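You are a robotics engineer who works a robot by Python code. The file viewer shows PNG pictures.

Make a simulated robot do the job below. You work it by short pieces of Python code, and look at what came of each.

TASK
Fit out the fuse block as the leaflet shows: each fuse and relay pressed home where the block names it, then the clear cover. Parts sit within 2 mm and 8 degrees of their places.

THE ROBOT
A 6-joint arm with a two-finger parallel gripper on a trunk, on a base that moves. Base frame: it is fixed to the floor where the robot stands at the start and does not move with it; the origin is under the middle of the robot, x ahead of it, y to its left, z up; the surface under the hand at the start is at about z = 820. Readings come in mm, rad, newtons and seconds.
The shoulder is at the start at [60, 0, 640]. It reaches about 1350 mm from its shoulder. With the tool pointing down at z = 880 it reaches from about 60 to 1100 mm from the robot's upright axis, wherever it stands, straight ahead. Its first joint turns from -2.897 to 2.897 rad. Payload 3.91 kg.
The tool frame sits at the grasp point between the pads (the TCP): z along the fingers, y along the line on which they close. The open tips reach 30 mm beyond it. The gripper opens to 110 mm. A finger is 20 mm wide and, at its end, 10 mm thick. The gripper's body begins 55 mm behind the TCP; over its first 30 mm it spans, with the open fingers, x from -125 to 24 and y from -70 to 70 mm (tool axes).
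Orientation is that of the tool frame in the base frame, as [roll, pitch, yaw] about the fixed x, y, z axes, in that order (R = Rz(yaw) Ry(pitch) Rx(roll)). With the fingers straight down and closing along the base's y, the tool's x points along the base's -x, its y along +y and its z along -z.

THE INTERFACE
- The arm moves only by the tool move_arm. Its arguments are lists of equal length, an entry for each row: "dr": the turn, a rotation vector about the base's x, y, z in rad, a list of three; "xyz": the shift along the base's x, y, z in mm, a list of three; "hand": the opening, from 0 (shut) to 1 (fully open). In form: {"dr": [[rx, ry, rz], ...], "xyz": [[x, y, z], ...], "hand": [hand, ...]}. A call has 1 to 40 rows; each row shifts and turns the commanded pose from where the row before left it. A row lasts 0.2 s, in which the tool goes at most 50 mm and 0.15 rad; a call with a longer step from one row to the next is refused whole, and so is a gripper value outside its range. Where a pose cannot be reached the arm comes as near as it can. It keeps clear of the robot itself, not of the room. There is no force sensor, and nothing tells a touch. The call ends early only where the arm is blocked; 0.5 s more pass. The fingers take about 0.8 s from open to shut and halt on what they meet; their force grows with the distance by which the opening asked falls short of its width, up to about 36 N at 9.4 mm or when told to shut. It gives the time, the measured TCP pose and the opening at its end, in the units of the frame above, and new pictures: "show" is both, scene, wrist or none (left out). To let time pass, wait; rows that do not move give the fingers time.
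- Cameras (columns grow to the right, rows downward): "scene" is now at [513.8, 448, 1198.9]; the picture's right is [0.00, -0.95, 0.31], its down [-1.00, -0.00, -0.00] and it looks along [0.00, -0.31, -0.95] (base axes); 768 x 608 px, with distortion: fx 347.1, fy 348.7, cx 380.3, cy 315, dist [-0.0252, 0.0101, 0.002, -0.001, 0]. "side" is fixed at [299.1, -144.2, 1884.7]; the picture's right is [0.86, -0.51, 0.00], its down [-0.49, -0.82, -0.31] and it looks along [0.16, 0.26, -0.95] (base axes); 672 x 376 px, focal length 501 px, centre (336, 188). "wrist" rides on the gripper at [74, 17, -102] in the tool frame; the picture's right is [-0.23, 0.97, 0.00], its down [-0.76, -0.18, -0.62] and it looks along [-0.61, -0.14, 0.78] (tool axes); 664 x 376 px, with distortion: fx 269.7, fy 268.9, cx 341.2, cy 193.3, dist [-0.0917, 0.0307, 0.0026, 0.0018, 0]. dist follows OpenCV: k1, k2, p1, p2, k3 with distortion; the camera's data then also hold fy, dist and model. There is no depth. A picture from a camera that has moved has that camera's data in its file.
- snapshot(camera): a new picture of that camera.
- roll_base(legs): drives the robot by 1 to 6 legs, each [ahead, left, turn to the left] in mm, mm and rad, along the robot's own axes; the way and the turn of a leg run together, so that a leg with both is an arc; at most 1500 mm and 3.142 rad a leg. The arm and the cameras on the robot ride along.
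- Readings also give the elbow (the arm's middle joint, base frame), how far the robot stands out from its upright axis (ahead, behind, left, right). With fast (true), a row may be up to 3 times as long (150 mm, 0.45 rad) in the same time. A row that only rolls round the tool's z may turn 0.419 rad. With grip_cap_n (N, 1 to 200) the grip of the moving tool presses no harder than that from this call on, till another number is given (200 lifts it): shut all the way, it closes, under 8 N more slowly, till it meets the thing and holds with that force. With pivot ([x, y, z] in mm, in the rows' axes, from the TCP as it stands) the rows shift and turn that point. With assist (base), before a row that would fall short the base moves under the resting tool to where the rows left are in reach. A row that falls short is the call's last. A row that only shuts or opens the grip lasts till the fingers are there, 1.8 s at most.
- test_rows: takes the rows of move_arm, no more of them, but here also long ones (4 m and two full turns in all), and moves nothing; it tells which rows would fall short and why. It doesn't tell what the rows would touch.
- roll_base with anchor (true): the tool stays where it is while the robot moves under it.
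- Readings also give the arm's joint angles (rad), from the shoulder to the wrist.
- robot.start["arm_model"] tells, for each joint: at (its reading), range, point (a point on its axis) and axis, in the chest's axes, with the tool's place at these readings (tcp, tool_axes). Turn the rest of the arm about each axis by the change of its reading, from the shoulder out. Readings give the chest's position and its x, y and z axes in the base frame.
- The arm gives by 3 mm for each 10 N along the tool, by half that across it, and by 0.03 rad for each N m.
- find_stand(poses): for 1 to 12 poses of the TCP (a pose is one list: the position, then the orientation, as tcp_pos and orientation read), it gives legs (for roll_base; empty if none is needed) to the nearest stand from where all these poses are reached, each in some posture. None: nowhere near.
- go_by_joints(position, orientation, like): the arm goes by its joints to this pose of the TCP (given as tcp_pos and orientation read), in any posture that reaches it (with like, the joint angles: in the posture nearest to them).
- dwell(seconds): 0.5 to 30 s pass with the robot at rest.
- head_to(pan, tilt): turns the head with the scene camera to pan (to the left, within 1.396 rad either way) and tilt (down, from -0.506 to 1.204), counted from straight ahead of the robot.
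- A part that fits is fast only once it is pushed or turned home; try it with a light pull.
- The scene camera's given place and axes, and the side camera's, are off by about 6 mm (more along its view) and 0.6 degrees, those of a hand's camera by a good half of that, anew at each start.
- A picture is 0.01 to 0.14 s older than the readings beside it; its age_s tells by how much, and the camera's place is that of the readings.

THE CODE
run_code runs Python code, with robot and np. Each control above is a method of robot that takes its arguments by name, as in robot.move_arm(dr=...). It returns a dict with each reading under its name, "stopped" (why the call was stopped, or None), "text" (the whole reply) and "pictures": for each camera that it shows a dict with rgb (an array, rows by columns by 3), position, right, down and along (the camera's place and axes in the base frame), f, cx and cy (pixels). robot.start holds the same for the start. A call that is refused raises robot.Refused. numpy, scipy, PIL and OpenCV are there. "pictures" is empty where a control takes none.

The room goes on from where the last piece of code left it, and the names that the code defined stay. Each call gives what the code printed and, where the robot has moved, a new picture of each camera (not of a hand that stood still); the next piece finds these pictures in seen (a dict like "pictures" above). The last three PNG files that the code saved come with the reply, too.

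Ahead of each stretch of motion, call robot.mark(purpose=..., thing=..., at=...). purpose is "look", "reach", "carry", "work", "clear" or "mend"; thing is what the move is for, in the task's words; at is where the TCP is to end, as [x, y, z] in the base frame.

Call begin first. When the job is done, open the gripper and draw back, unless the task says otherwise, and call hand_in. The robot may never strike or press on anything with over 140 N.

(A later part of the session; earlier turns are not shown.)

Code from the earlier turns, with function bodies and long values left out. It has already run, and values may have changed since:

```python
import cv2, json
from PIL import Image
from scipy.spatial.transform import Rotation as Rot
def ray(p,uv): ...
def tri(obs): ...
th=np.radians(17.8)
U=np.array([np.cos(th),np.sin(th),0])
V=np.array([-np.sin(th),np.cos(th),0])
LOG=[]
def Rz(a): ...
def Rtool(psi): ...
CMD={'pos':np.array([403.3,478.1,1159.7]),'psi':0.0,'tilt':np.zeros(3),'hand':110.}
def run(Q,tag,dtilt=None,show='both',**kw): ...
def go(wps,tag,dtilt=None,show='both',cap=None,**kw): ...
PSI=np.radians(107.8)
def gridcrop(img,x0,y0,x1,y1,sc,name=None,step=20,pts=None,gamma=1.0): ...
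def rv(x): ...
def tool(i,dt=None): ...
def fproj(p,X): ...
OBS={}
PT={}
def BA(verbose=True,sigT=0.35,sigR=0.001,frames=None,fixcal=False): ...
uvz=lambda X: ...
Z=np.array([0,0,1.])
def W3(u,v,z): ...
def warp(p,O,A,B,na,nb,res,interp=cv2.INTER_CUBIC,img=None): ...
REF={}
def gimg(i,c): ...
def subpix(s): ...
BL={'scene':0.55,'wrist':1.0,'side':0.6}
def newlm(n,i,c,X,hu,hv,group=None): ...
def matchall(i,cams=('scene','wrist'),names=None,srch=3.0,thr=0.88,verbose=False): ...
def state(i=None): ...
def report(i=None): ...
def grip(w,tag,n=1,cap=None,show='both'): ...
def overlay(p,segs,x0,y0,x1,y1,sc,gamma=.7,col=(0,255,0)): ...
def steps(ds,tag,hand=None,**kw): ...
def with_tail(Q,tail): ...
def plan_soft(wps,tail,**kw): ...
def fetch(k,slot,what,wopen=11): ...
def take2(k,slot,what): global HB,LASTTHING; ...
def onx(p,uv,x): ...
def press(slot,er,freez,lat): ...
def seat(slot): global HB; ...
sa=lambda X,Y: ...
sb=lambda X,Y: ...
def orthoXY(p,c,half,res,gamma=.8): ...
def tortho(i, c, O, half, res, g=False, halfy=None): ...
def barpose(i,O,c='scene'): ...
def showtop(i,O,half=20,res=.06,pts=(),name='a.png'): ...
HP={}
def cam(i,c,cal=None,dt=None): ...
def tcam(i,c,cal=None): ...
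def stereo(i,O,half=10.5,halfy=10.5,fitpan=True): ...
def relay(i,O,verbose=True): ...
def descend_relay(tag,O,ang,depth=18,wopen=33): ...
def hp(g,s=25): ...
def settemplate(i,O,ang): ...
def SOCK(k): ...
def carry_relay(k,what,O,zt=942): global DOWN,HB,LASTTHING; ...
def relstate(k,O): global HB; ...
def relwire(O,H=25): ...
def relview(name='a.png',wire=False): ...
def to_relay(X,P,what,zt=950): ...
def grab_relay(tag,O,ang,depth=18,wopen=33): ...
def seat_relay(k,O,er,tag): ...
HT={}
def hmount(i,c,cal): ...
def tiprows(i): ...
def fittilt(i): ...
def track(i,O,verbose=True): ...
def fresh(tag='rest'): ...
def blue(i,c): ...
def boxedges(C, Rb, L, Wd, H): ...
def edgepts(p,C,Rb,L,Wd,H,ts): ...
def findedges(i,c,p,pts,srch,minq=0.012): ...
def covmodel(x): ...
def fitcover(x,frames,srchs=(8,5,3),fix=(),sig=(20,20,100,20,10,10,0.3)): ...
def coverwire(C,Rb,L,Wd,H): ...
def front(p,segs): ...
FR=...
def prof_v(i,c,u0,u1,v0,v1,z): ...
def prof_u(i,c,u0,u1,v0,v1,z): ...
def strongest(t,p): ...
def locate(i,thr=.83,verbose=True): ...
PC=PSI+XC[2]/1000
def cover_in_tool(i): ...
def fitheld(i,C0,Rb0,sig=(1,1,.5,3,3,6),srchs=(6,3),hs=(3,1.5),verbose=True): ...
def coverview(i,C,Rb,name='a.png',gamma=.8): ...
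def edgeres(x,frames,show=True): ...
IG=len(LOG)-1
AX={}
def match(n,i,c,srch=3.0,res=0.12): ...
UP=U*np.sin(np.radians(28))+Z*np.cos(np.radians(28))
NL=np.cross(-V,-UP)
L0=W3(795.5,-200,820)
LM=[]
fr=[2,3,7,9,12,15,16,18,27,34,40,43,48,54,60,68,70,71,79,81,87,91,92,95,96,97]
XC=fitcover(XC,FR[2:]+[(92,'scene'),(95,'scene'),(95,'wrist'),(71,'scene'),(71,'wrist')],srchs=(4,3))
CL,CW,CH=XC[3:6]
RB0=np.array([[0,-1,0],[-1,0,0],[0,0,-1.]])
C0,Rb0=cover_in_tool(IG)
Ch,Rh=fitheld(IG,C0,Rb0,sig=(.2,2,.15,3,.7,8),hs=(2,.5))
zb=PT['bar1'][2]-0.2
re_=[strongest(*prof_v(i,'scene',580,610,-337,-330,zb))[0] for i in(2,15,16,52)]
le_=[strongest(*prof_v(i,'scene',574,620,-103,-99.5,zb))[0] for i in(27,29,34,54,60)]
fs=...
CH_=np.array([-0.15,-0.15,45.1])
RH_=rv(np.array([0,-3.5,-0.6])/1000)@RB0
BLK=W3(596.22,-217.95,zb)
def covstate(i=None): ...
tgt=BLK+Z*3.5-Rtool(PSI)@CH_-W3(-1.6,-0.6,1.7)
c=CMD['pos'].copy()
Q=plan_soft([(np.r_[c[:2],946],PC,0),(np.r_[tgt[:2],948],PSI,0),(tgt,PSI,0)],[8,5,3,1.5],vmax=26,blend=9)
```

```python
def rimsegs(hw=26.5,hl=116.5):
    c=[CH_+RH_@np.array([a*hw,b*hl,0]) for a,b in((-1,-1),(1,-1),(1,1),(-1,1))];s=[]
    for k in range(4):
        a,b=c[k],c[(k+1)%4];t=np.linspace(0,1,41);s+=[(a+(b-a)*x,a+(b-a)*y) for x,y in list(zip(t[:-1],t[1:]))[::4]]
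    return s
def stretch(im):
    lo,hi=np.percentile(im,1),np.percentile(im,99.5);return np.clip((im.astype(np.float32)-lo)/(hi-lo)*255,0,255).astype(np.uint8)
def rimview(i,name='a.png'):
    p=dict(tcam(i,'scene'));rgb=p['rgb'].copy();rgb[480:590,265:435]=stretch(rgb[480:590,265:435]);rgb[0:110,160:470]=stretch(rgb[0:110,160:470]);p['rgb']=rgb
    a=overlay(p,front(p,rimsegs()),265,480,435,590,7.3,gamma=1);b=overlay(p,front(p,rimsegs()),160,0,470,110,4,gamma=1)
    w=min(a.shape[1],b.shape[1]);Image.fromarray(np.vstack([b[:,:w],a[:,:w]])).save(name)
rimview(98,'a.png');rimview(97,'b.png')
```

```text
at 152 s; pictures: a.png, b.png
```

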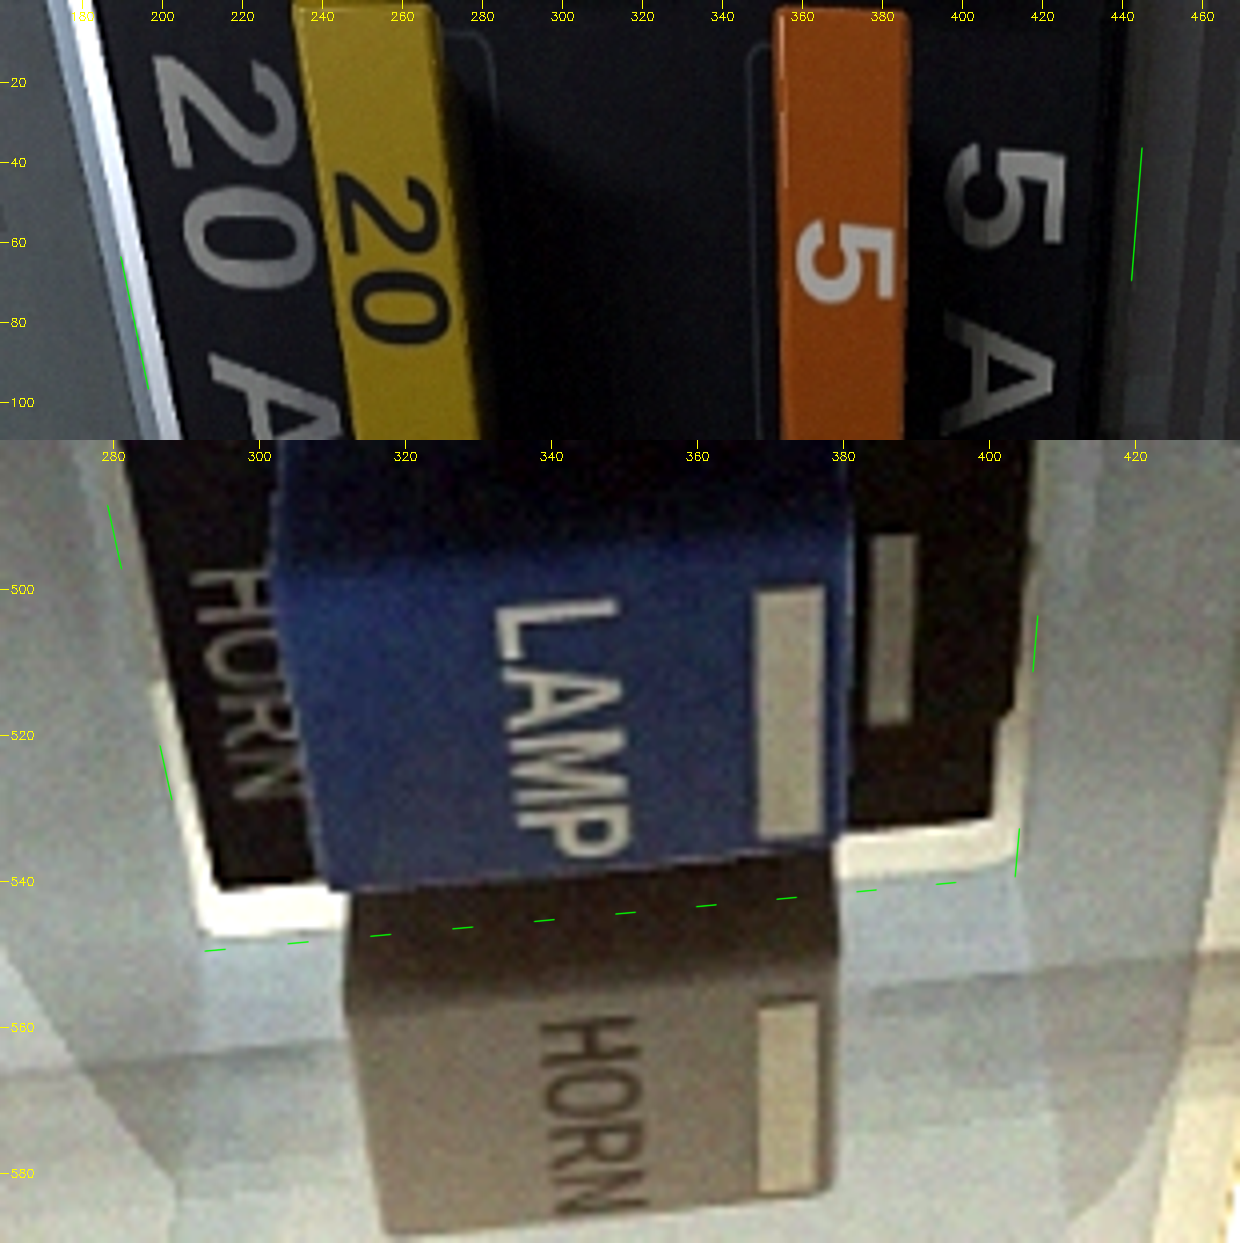

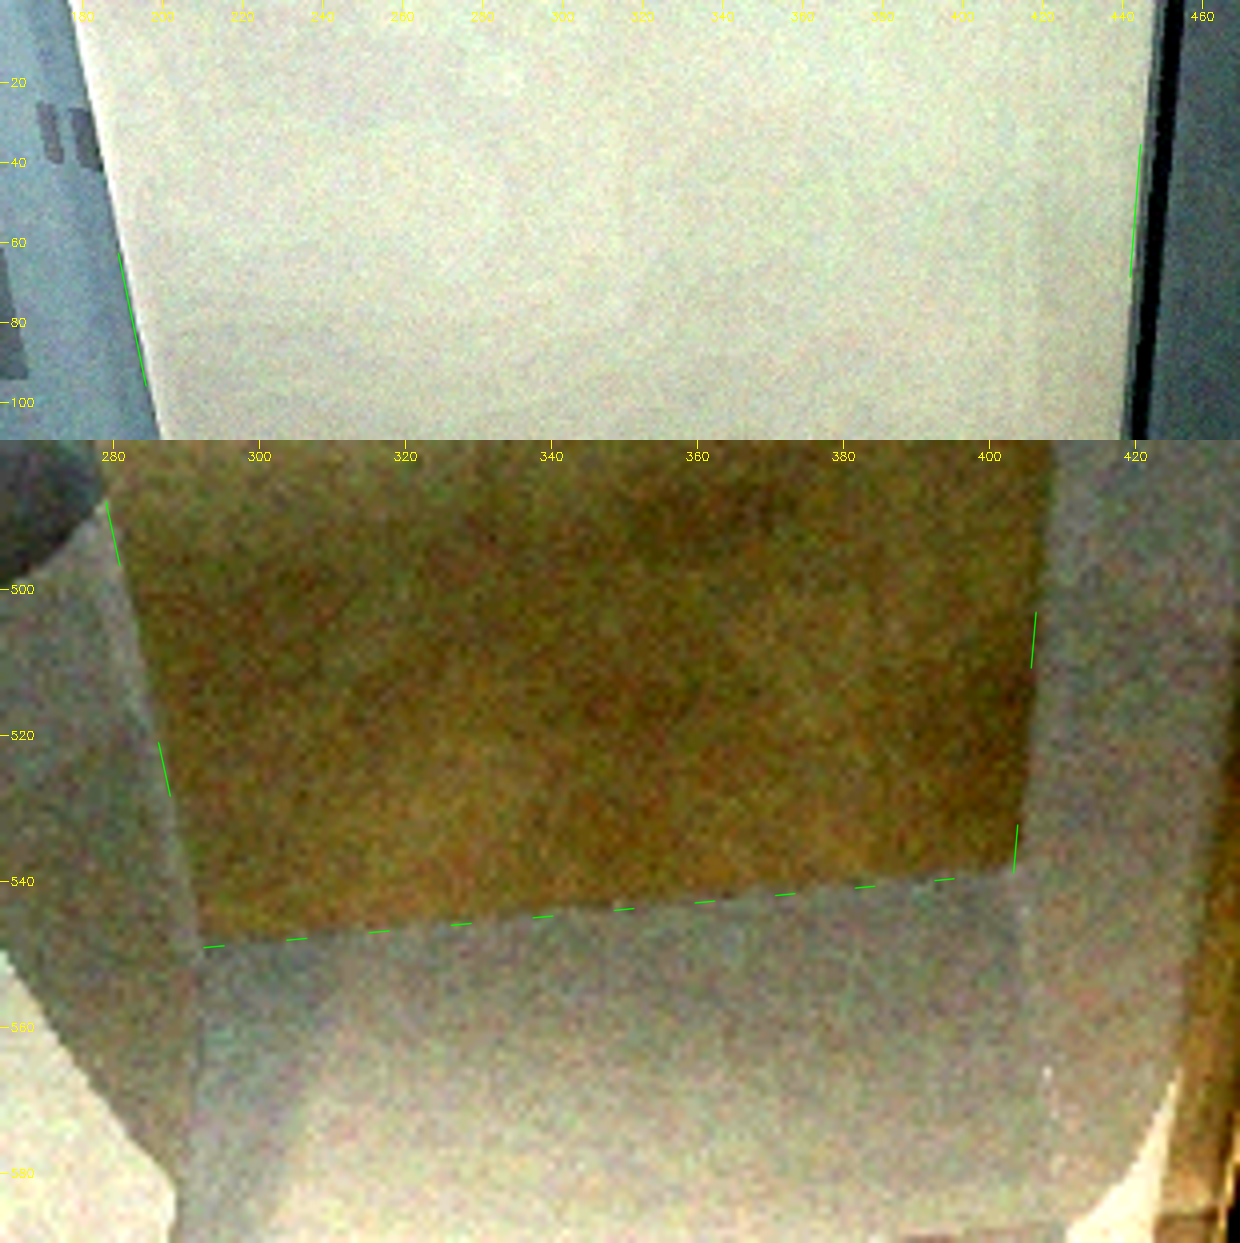

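```python
robot.mark(purpose='work',thing='clear cover',at=[round(x) for x in BLK+Z*37])
steps([(-0.15,-0.6,-1.2),(-0.05,-0.25,-1.0)],'align cover');locate(len(LOG)-1,thr=.8);er,rot=covstate();rimview(len(LOG)-1)
```

```text
99 align cover rows 2 t 153.2 pos [633.7 -25.7 905.7] pos-cmd [-1.917 -0.446  1.311] roterr [-0.003 -0.005 -0.001] w 57.1 stopped None q [0.045, -0.019, 0.0, 1.894, -0.002, 1.26, -1.925]
   matched {'scene': 13, 'wrist': 6} rms 1.04 tool [ 596.07 -218.65  906.29] off [-1.4 -0.3  1.9] rot [-3.2 -4.4 -0.8] head [-0.1  0.4]
   rim-step [ 0.19 -0.69  1.5 ] rot mrad [ 0.3 -4.4 -0.2] {'NL': array([ 0.22, -0.69,  1.42]), 'FL': array([ 0.22, -0.7 ,  1.65]), 'NR': array([ 0.17, -0.69,  1.35]), 'FR': array([ 0.17, -0.7 ,  1.58])}
at 153 s; pictures: scene, wrist, side, a.png
```

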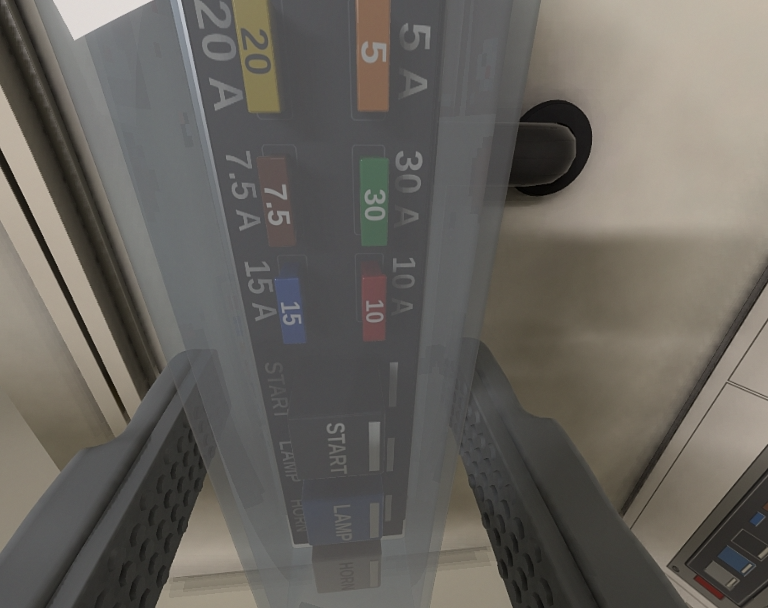

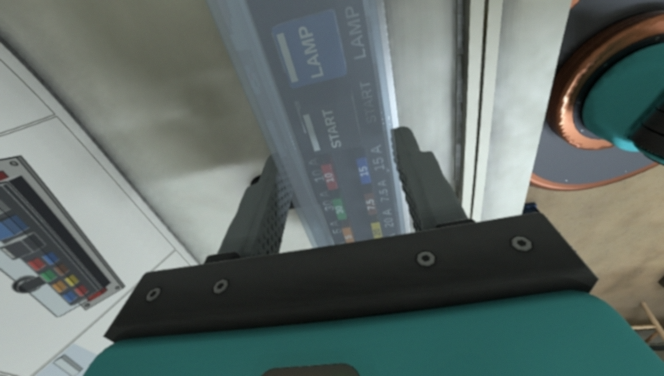

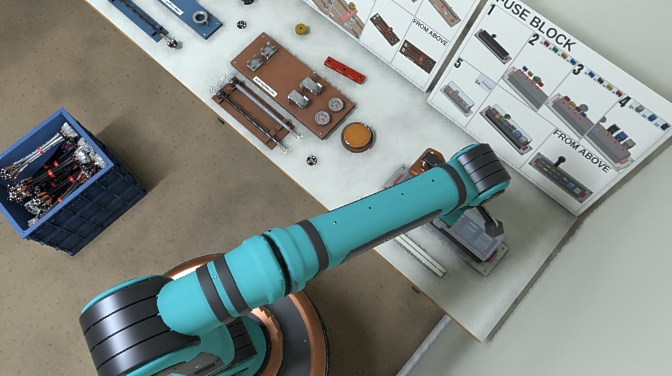

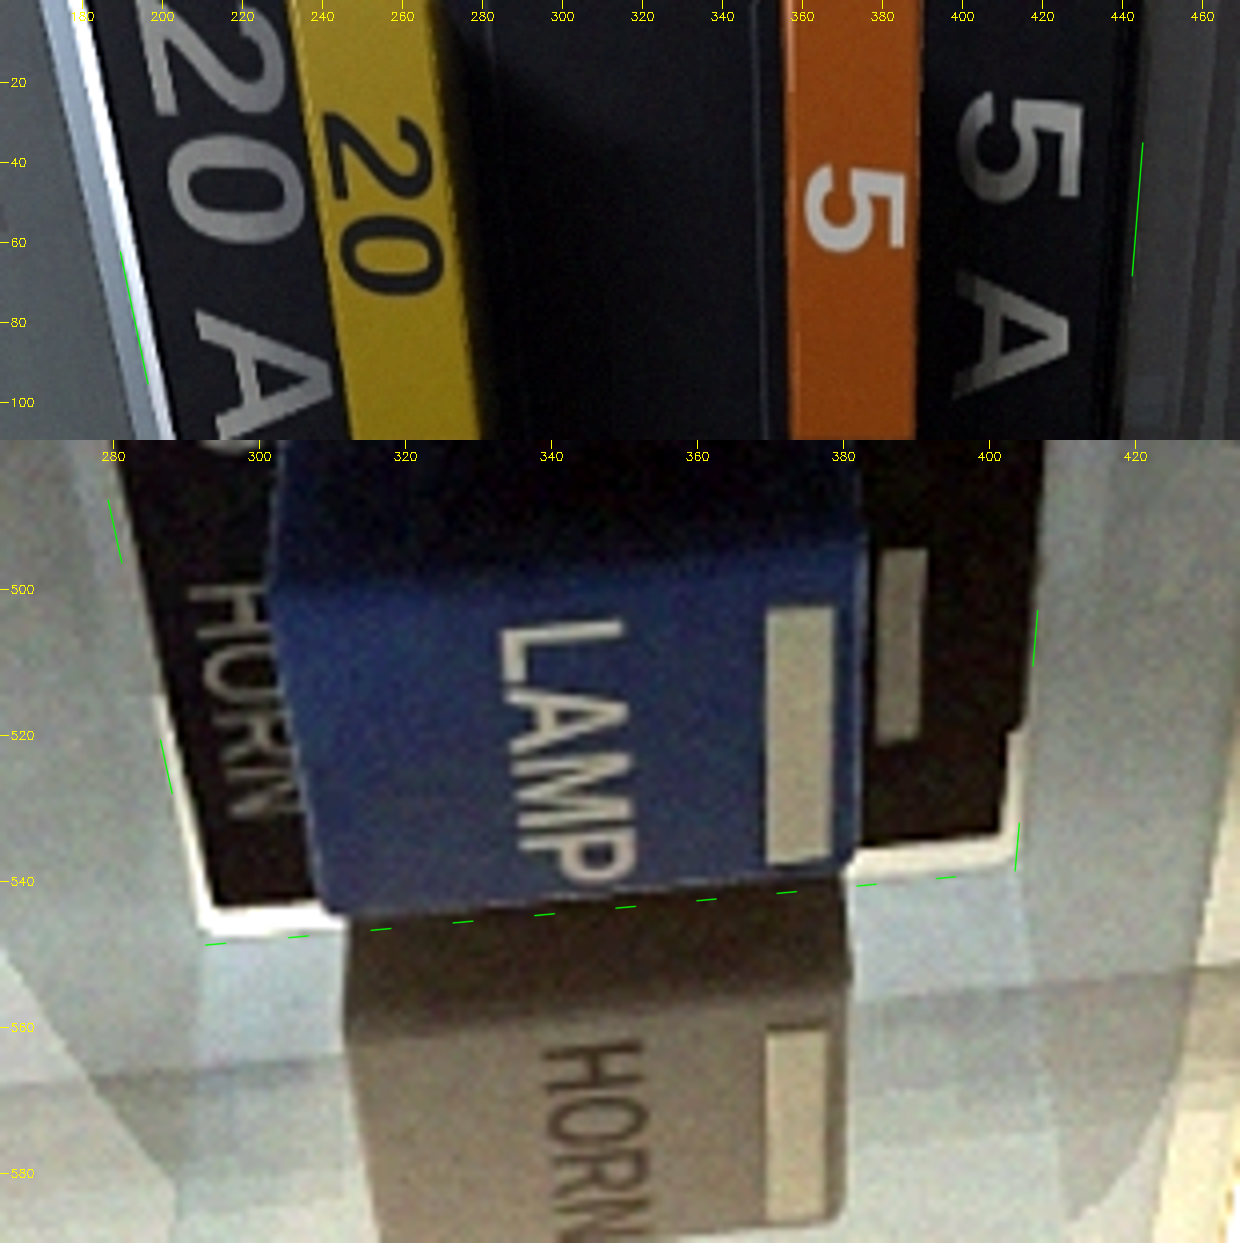

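```python
freez=state()[2][2]
steps([(0,0.4,-0.6),(0,0,-1.2),(0,0,-1.8),(0,0,-1.8),(0,0,-1.1)],'enter cover');locate(len(LOG)-1,thr=.8);er,rot=covstate();print('give',state()[2][2]-freez);rimview(len(LOG)-1)
```

```text
100 enter cover rows 5 t 154.5 pos [634.2 -25.4 900.7] pos-cmd [-1.295 -0.527  2.811] roterr [-0.006 -0.005 -0.001] w 57.1 stopped None q [0.042, -0.017, 0.0, 1.904, -0.005, 1.248, -1.92]
   matched {'scene': 10, 'wrist': 5} rms 1.02 tool [ 596.   -218.08  899.67] off [-1.47 -0.13  1.78] rot [-6.9 -2.6 -2. ] head [-0.1  0.7]
   rim-step [ 0.05 -0.29 -5.12] rot mrad [-3.4 -2.6 -1.4] {'NL': array([ 0.21, -0.26, -5.59]), 'FL': array([ 0.21, -0.33, -5.45]), 'NR': array([-0.12, -0.25, -4.79]), 'FR': array([-0.12, -0.33, -4.65])}
give -0.12091283319091417
at 154 s; pictures: scene, wrist, side, a.png
```

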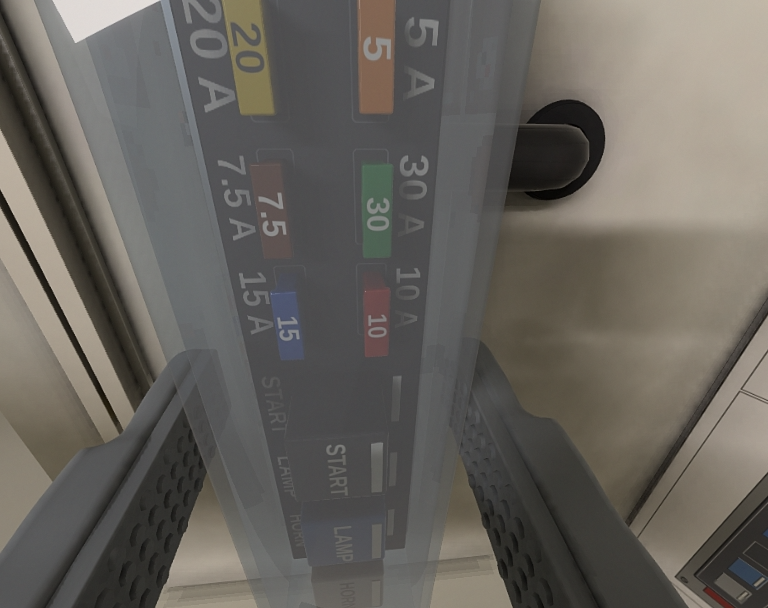

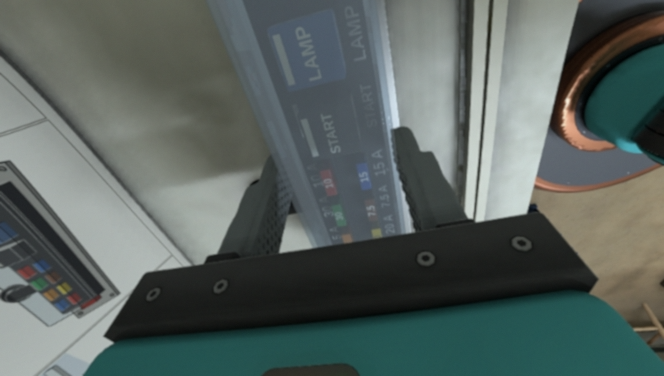

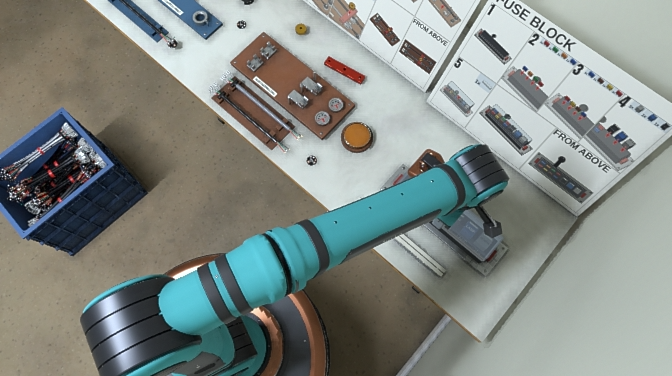

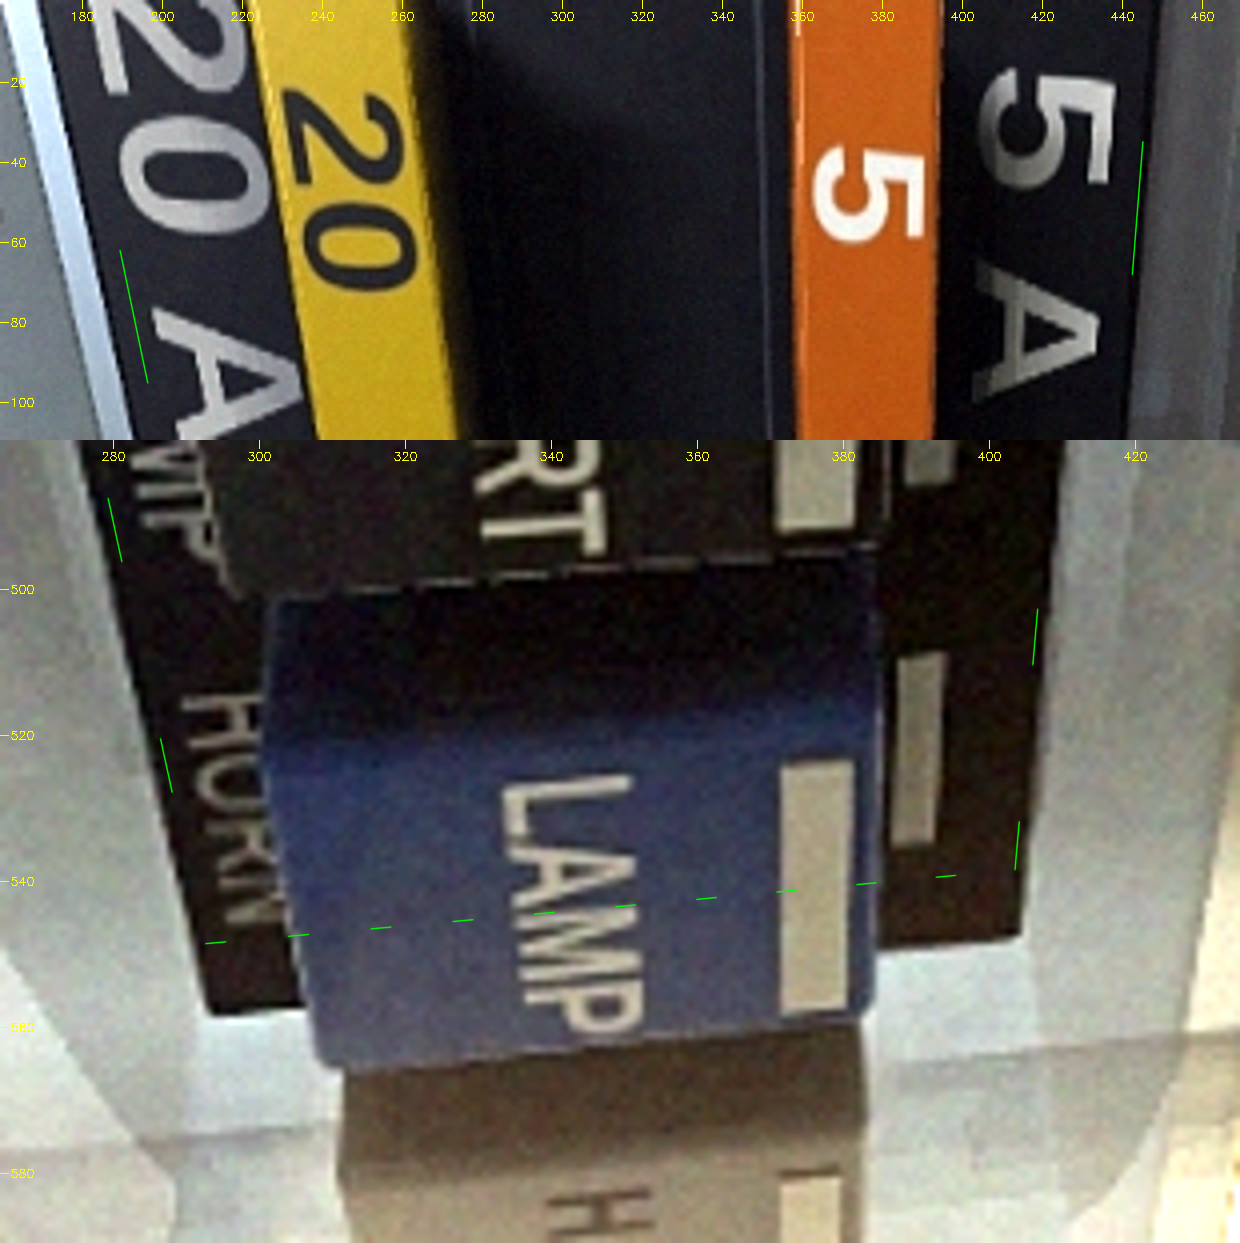

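```python
steps([(0,0.1,-1.5),(0,0,-2.5),(0,0,-3),(0,0,-3),(0,0,-3),(0,0,-2)],'press cover');i=len(LOG)-1;locate(i,thr=.8);er,rot=covstate();print('give',state()[2][2]-freez)
for j in(98,100,i):
    a,b=fitheld(j,CH_,RH_,sig=(.05,.3,3,.05,8,3),hs=(.3,.05),verbose=False);print(j,'cover in hand by outline',a,Rot.from_matrix(b@RB0.T).as_rotvec()*1000)
```

```text
101 press cover rows 6 t 155.9 pos [634.8 -25.7 898.4] pos-cmd [-0.664 -0.922 15.511] roterr [-0.001 -0.003 -0.001] w 57.1 stopped None q [0.044, -0.012, 0.0, 1.906, -0.003, 1.243, -1.925]
   matched {'scene': 9, 'wrist': 5} rms 1.13 tool [ 595.86 -218.57  897.53] off [-1.61 -0.72 14.64] rot [-3.7 -2.7 -0.4] head [-0.2  0.6]
   rim-step [-0.08 -0.63 -7.26] rot mrad [-0.2 -2.7  0.2] {'NL': array([-0.1 , -0.64, -7.36]), 'FL': array([-0.1 , -0.63, -7.21]), 'NR': array([-0.06, -0.64, -7.31]), 'FR': array([-0.06, -0.63, -7.16])}
give 12.738827156450839
98 cover in hand by outline [-0.149 -0.347 44.509] [ 0.002 -5.589 -0.232]
100 cover in hand by outline [-0.154 -0.328 44.389] [ 0.001 -4.02  -0.103]
101 cover in hand by outline [-0.15  -0.309 44.362] [ 0.001 -3.338 -0.344]
at 156 s; pictures: scene, wrist, side
```

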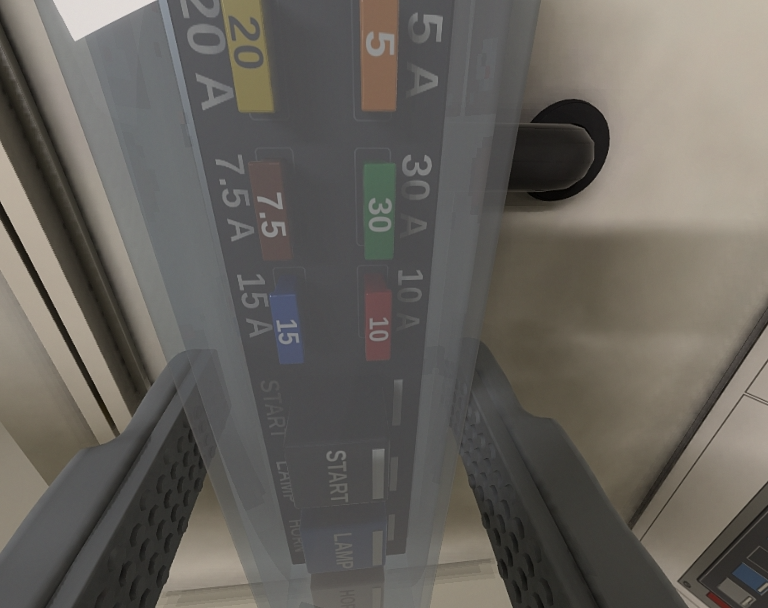

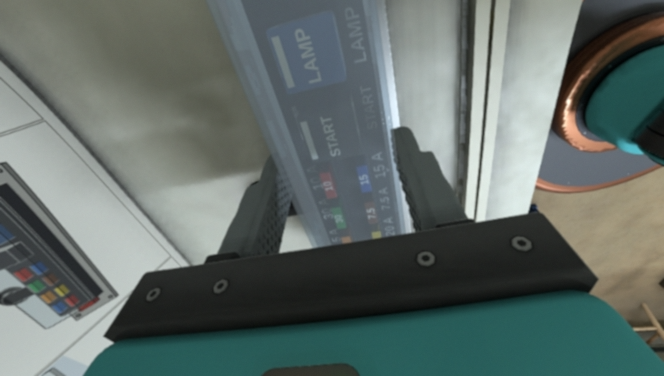

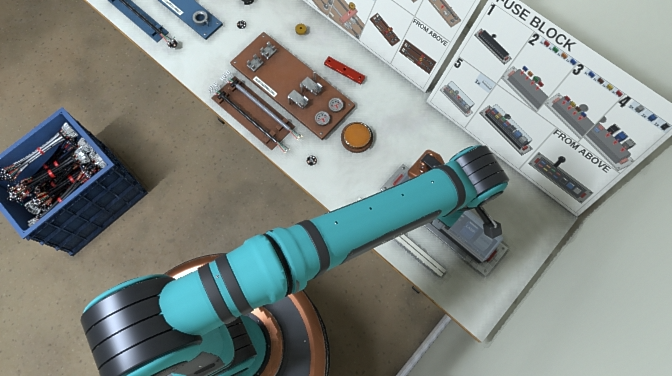

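```python
z0=er[2]
steps([(0,0,-1.7),(0,0,-1.3)],'press cover b');i=len(LOG)-1;locate(i,thr=.8);er,rot=covstate();give=state()[2][2]-freez;print('give',give)
a,b=fitheld(i,CH_,RH_,sig=(.05,.3,3,.05,8,3),hs=(.3,.05),verbose=False);print('in hand',a)
if abs(er[2]-z0)<0.3:
    g=give+2.0
    steps([(0,0,g*.35),(0,0,g*.4),(0,0,g*.25)],'pull cover');i=len(LOG)-1;locate(i,thr=.8);er,rot=covstate();print('give',state()[2][2]-freez)
    a,b=fitheld(i,CH_,RH_,sig=(.05,.3,3,.05,8,3),hs=(.3,.05),verbose=False);print('in hand',a)
```

```text
102 press cover b rows 2 t 156.4 pos [634.8 -25.7 898.4] pos-cmd [-0.664 -0.922 18.511] roterr [-0.001 -0.003 -0.001] w 57.1 stopped None q [0.044, -0.012, 0.0, 1.904, -0.003, 1.243, -1.925]
   matched {'scene': 9, 'wrist': 5} rms 1.1 tool [ 595.86 -218.55  897.52] off [-1.61 -0.7  17.63] rot [-3.8 -2.8 -0.5] head [-0.3  0.7]
   rim-step [-0.09 -0.62 -7.27] rot mrad [-0.3 -2.8  0.1] {'NL': array([-0.1 , -0.63, -7.38]), 'FL': array([-0.1 , -0.62, -7.23]), 'NR': array([-0.07, -0.63, -7.31]), 'FR': array([-0.07, -0.62, -7.17])}
give 15.729366323721592
in hand [-0.149 -0.306 44.362]
103 pull cover rows 3 t 157.4 pos [634.9 -25.7 898.4] pos-cmd [-0.564 -0.922  0.782] roterr [-0.001 -0.003 -0.001] w 57.1 stopped None q [0.044, -0.016, 0.0, 1.908, -0.003, 1.244, -1.925]
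   matched {'scene': 9, 'wrist': 5} rms 1.12 tool [ 595.87 -218.56  897.53] off [-1.6  -0.71 -0.09] rot [-3.8 -2.6 -0.5] head [-0.2  0.7]
   rim-step [-0.08 -0.63 -7.26] rot mrad [-0.3 -2.6  0.1] {'NL': array([-0.09, -0.63, -7.36]), 'FL': array([-0.09, -0.62, -7.22]), 'NR': array([-0.07, -0.63, -7.3 ]), 'FR': array([-0.07, -0.62, -7.16])}
give -1.9860324838060706
in hand [-0.152 -0.338 44.346]
at 157 s; pictures: scene, wrist, side
```

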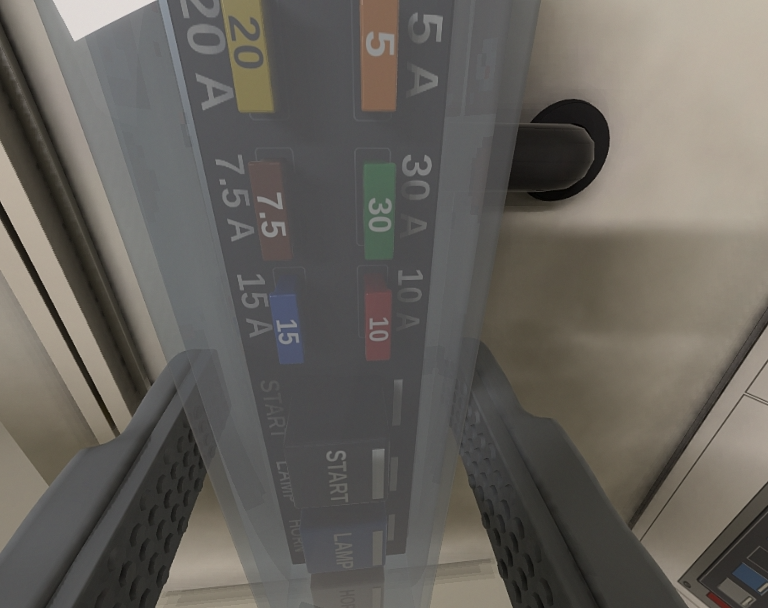

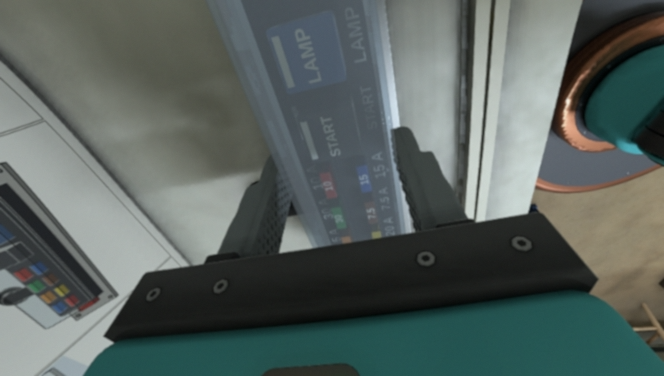

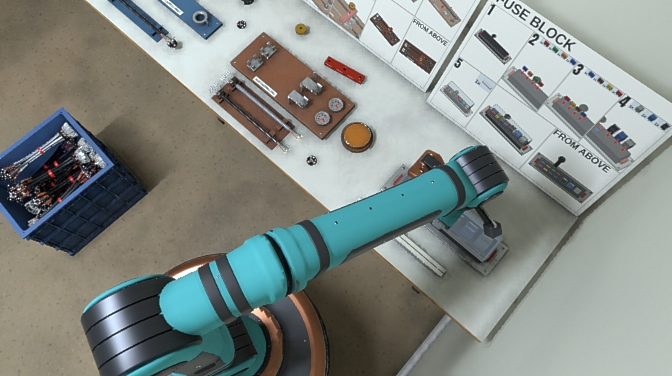

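```python
steps([(0,0,1.3)],'pull cover b');fresh();i=len(LOG)-1;locate(i,thr=.8);er,rot=covstate();print('give',state()[2][2]-freez)
a,b=fitheld(i,CH_,RH_,sig=(.05,.3,3,.05,8,3),hs=(.3,.05),verbose=False);print('in hand',a)
```

```text
104 pull cover b rows 1 t 157.7 pos [634.8 -25.7 898.4] pos-cmd [-0.664 -0.922 -0.518] roterr [-0.001 -0.003 -0.001] w 57.1 stopped None q [0.044, -0.017, 0.0, 1.908, -0.003, 1.244, -1.925]
105 fresh None [634.8 -25.7 898.4]
   matched {'scene': 9, 'wrist': 5} rms 1.1 tool [ 595.87 -218.56  897.54] off [-1.6  -0.71 -1.38] rot [-3.8 -2.6 -0.5] head [-0.3  0.6]
   rim-step [-0.08 -0.63 -7.25] rot mrad [-0.3 -2.6  0.1] {'NL': array([-0.1 , -0.63, -7.35]), 'FL': array([-0.1 , -0.62, -7.21]), 'NR': array([-0.07, -0.63, -7.29]), 'FR': array([-0.07, -0.62, -7.15])}
give -3.282148944473988
in hand [-0.15  -0.339 44.361]
at 158 s; pictures: scene, wrist, side
```

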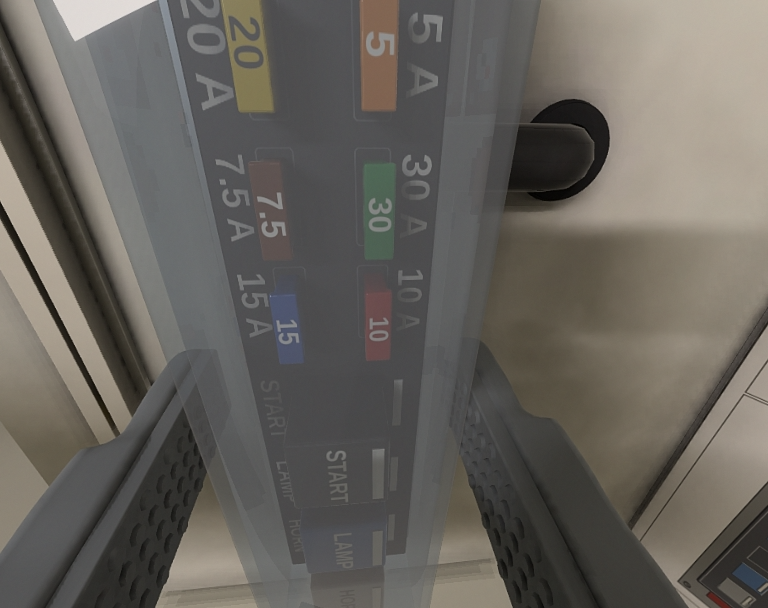

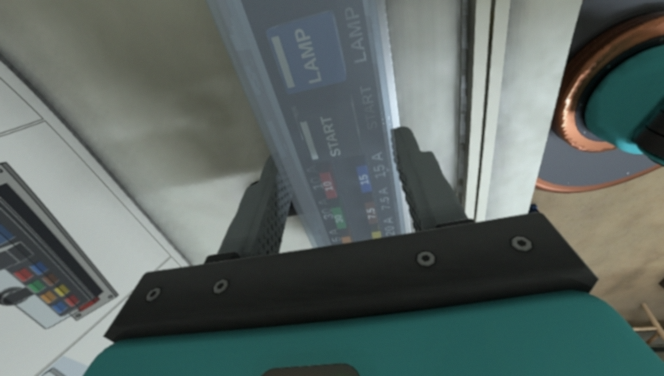

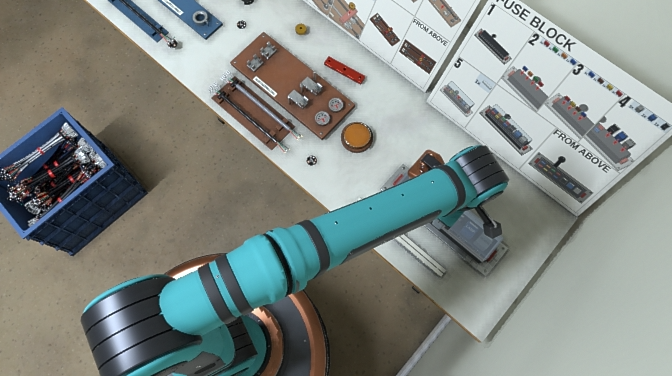

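```python
end=W3(500,-140,1000)
robot.mark(purpose='clear',thing='clear cover',at=[round(x) for x in end])
grip(72,'open',show='none')
c=CMD['pos'].copy()
e=go([(np.r_[c[:2],950],PSI,78),(end,PSI,110)],'clear',vmax=36,blend=14)
i=len(LOG)-1;locate(i,thr=.8)
RAD=1.5
XF=fitcover([596.2,-217.95,0,CL,CW,CH,852.2],[(i,'scene'),(i,'wrist')],srchs=(4,3),sig=(3,3,20,.05,.05,.05,3))
p=cam(i,'scene');uv=fproj(p,[W3(a,b,z) for a in(555,640) for b in(-70,-365) for z in(825,895)]);x0,y0=np.maximum(uv.min(0).astype(int),0);x1,y1=np.minimum(uv.max(0).astype(int),[768,608])
gridcrop(p['rgb'],x0,y0,x1,y1,3,'a.png',gamma=.75)
gridcrop(seen['side']['rgb'],340,130,580,300,4,'b.png');
```

```text
106 open rows 1 t 158.6 pos [633.9 -25.2 900.3] pos-cmd [-1.564 -0.422  1.382] roterr [-0.002 -0.001 -0.001] w 72.0 stopped None q [0.044, -0.016, 0.0, 1.902, -0.003, 1.25, -1.923]
107 clear rows 8 t 160.7 pos [ 519.2   19.  1002. ] pos-cmd [ 0.338 -0.55   2.   ] roterr [-0.004 -0.003  0.001] w 108.2 stopped None q [-0.044, -0.236, 0.0, 1.923, -0.005, 1.449, -1.838]
   matched {'scene': 19, 'wrist': 11} rms 0.59 tool [ 499.38 -140.19 1002.91] off [-0.62 -0.19  2.91] rot [-5.7 -2.7  0.3] head [-0.3 -0.1]
cover [ 596.911 -218.348    2.349  237.177   56.986   37.821  852.251] n 88 med px 0.26 sd [0.11 0.08 1.22 0.05 0.05 0.05 0.14]
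at 161 s; pictures: scene, wrist, side, a.png, b.png
```

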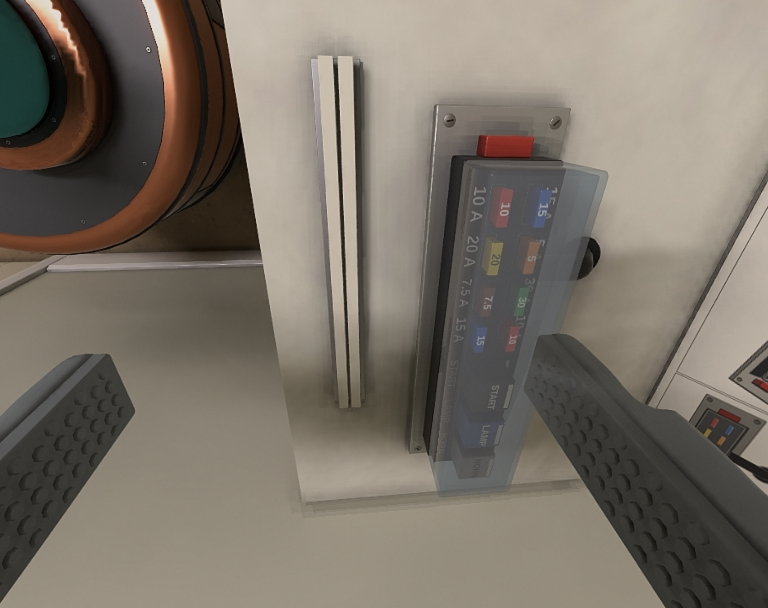

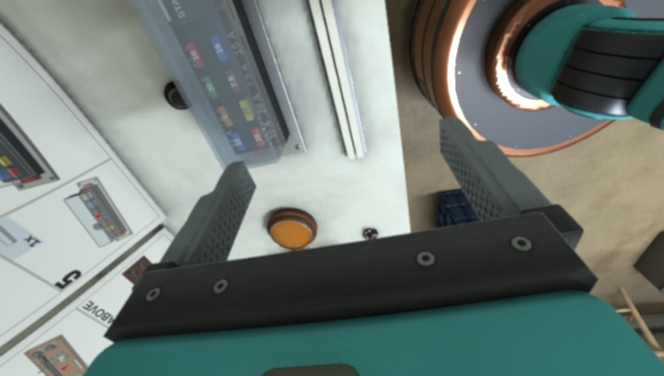

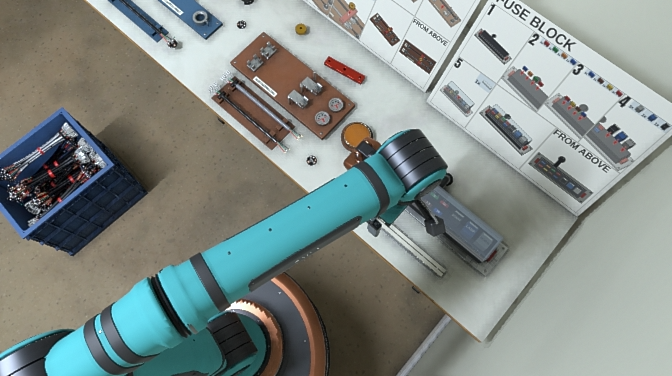

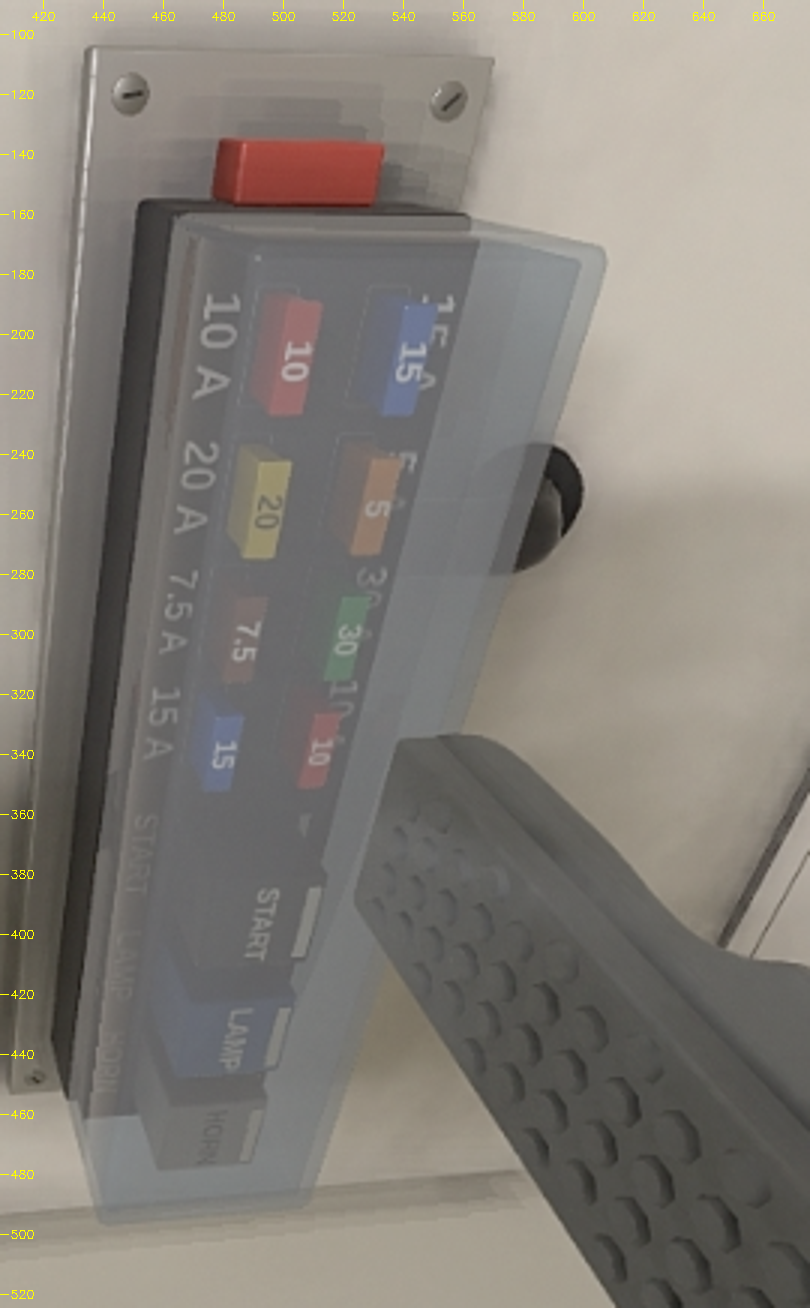

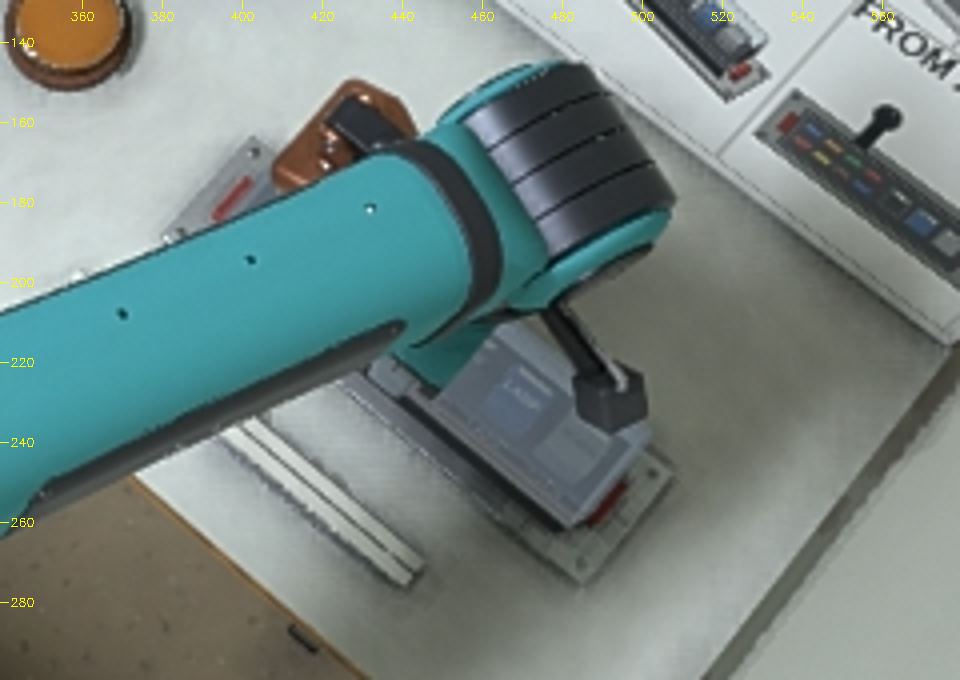

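```python
i=len(LOG)-1
for row in('far','near'):
    for k in(1,2,3,4):
        n=f'chk{row}{k}';X=PT[f'{row}{k}']+Z*12.3;newlm(n,i,'scene',X,2.6,7);obs=[(cam(i,'scene'),OBS[(n,i,'scene')][0])]
        for j,c in((i,'wrist'),(65,'wrist'),(87,'scene'),(91,'scene'),(98,'scene'),(98,'wrist'),(105,'scene'),(105,'wrist'),(79,'scene')):
            r=match(n,j,c,2.0)
            if r is not None and r[1]>.85: obs.append((cam(j,c),r[0]))
        print(row,k,len(obs),uvz(tri(obs)[0]-PT[f'{row}{k}']).round(1) if len(obs)>1 else None)
a=LOG[0]['pics']['side']['rgb'];b=robot.snapshot(camera='side')['pictures']['side']['rgb']
Image.fromarray(np.vstack([gridcrop(a,90,0,450,190,3),gridcrop(b,90,0,450,190,3)])).save('a.png')
```

```text
far 1 2 [ 0.1 -0.1 12. ]
far 2 4 [-0.   0.  12.3]
far 3 8 [-0.1  0.  12.5]
far 4 9 [-0.1 -0.  12.3]
near 1 3 [ 0.   0.  11.9]
near 2 4 [-0.1  0.  12.2]
near 3 8 [-0.1 -0.1 12.3]
near 4 8 [-0.  -0.1 12.2]
at 161 s; pictures: a.png
```

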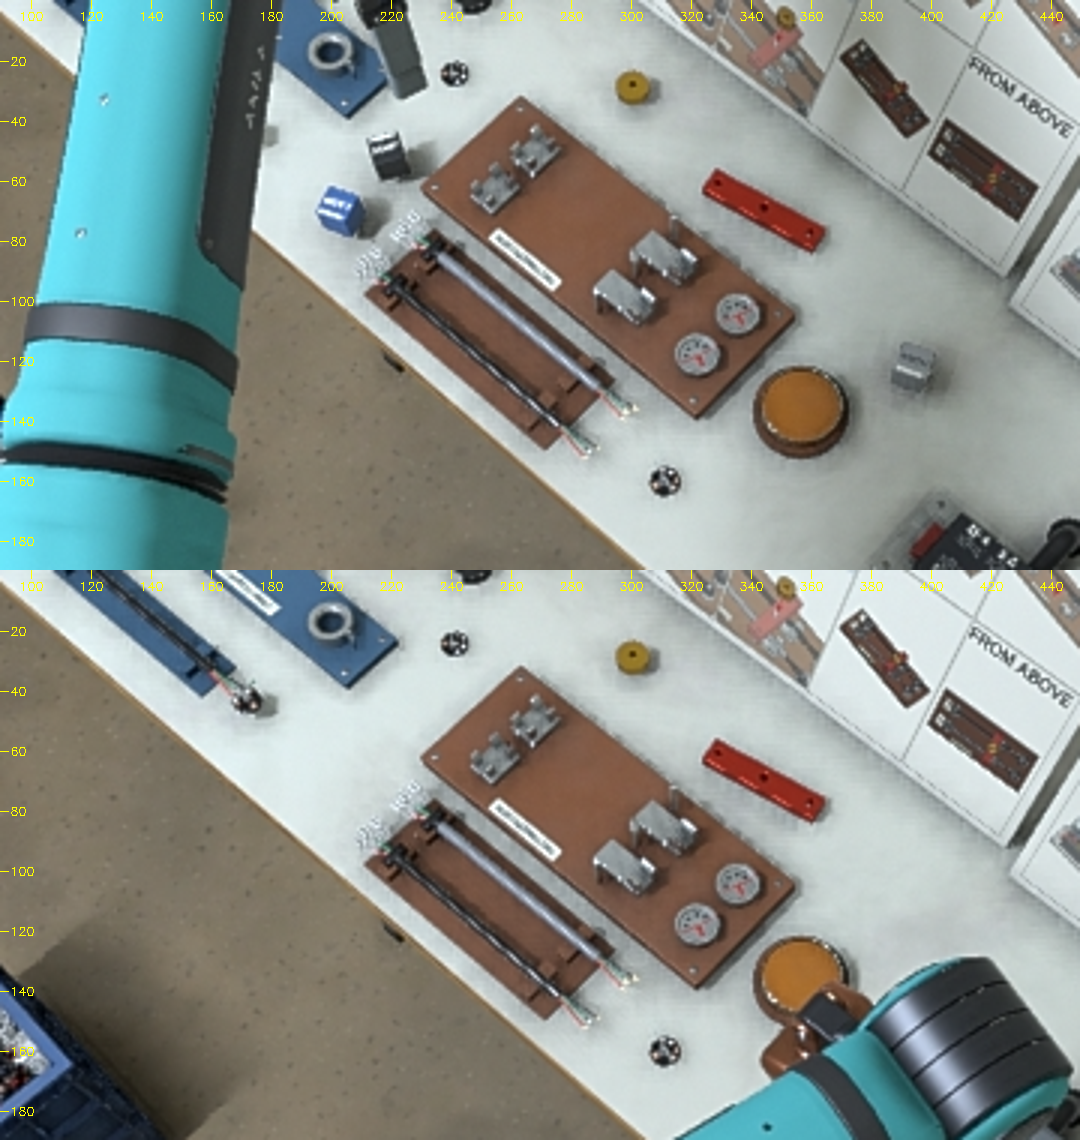

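Request:
hand_in()

```text
Handed in.
```

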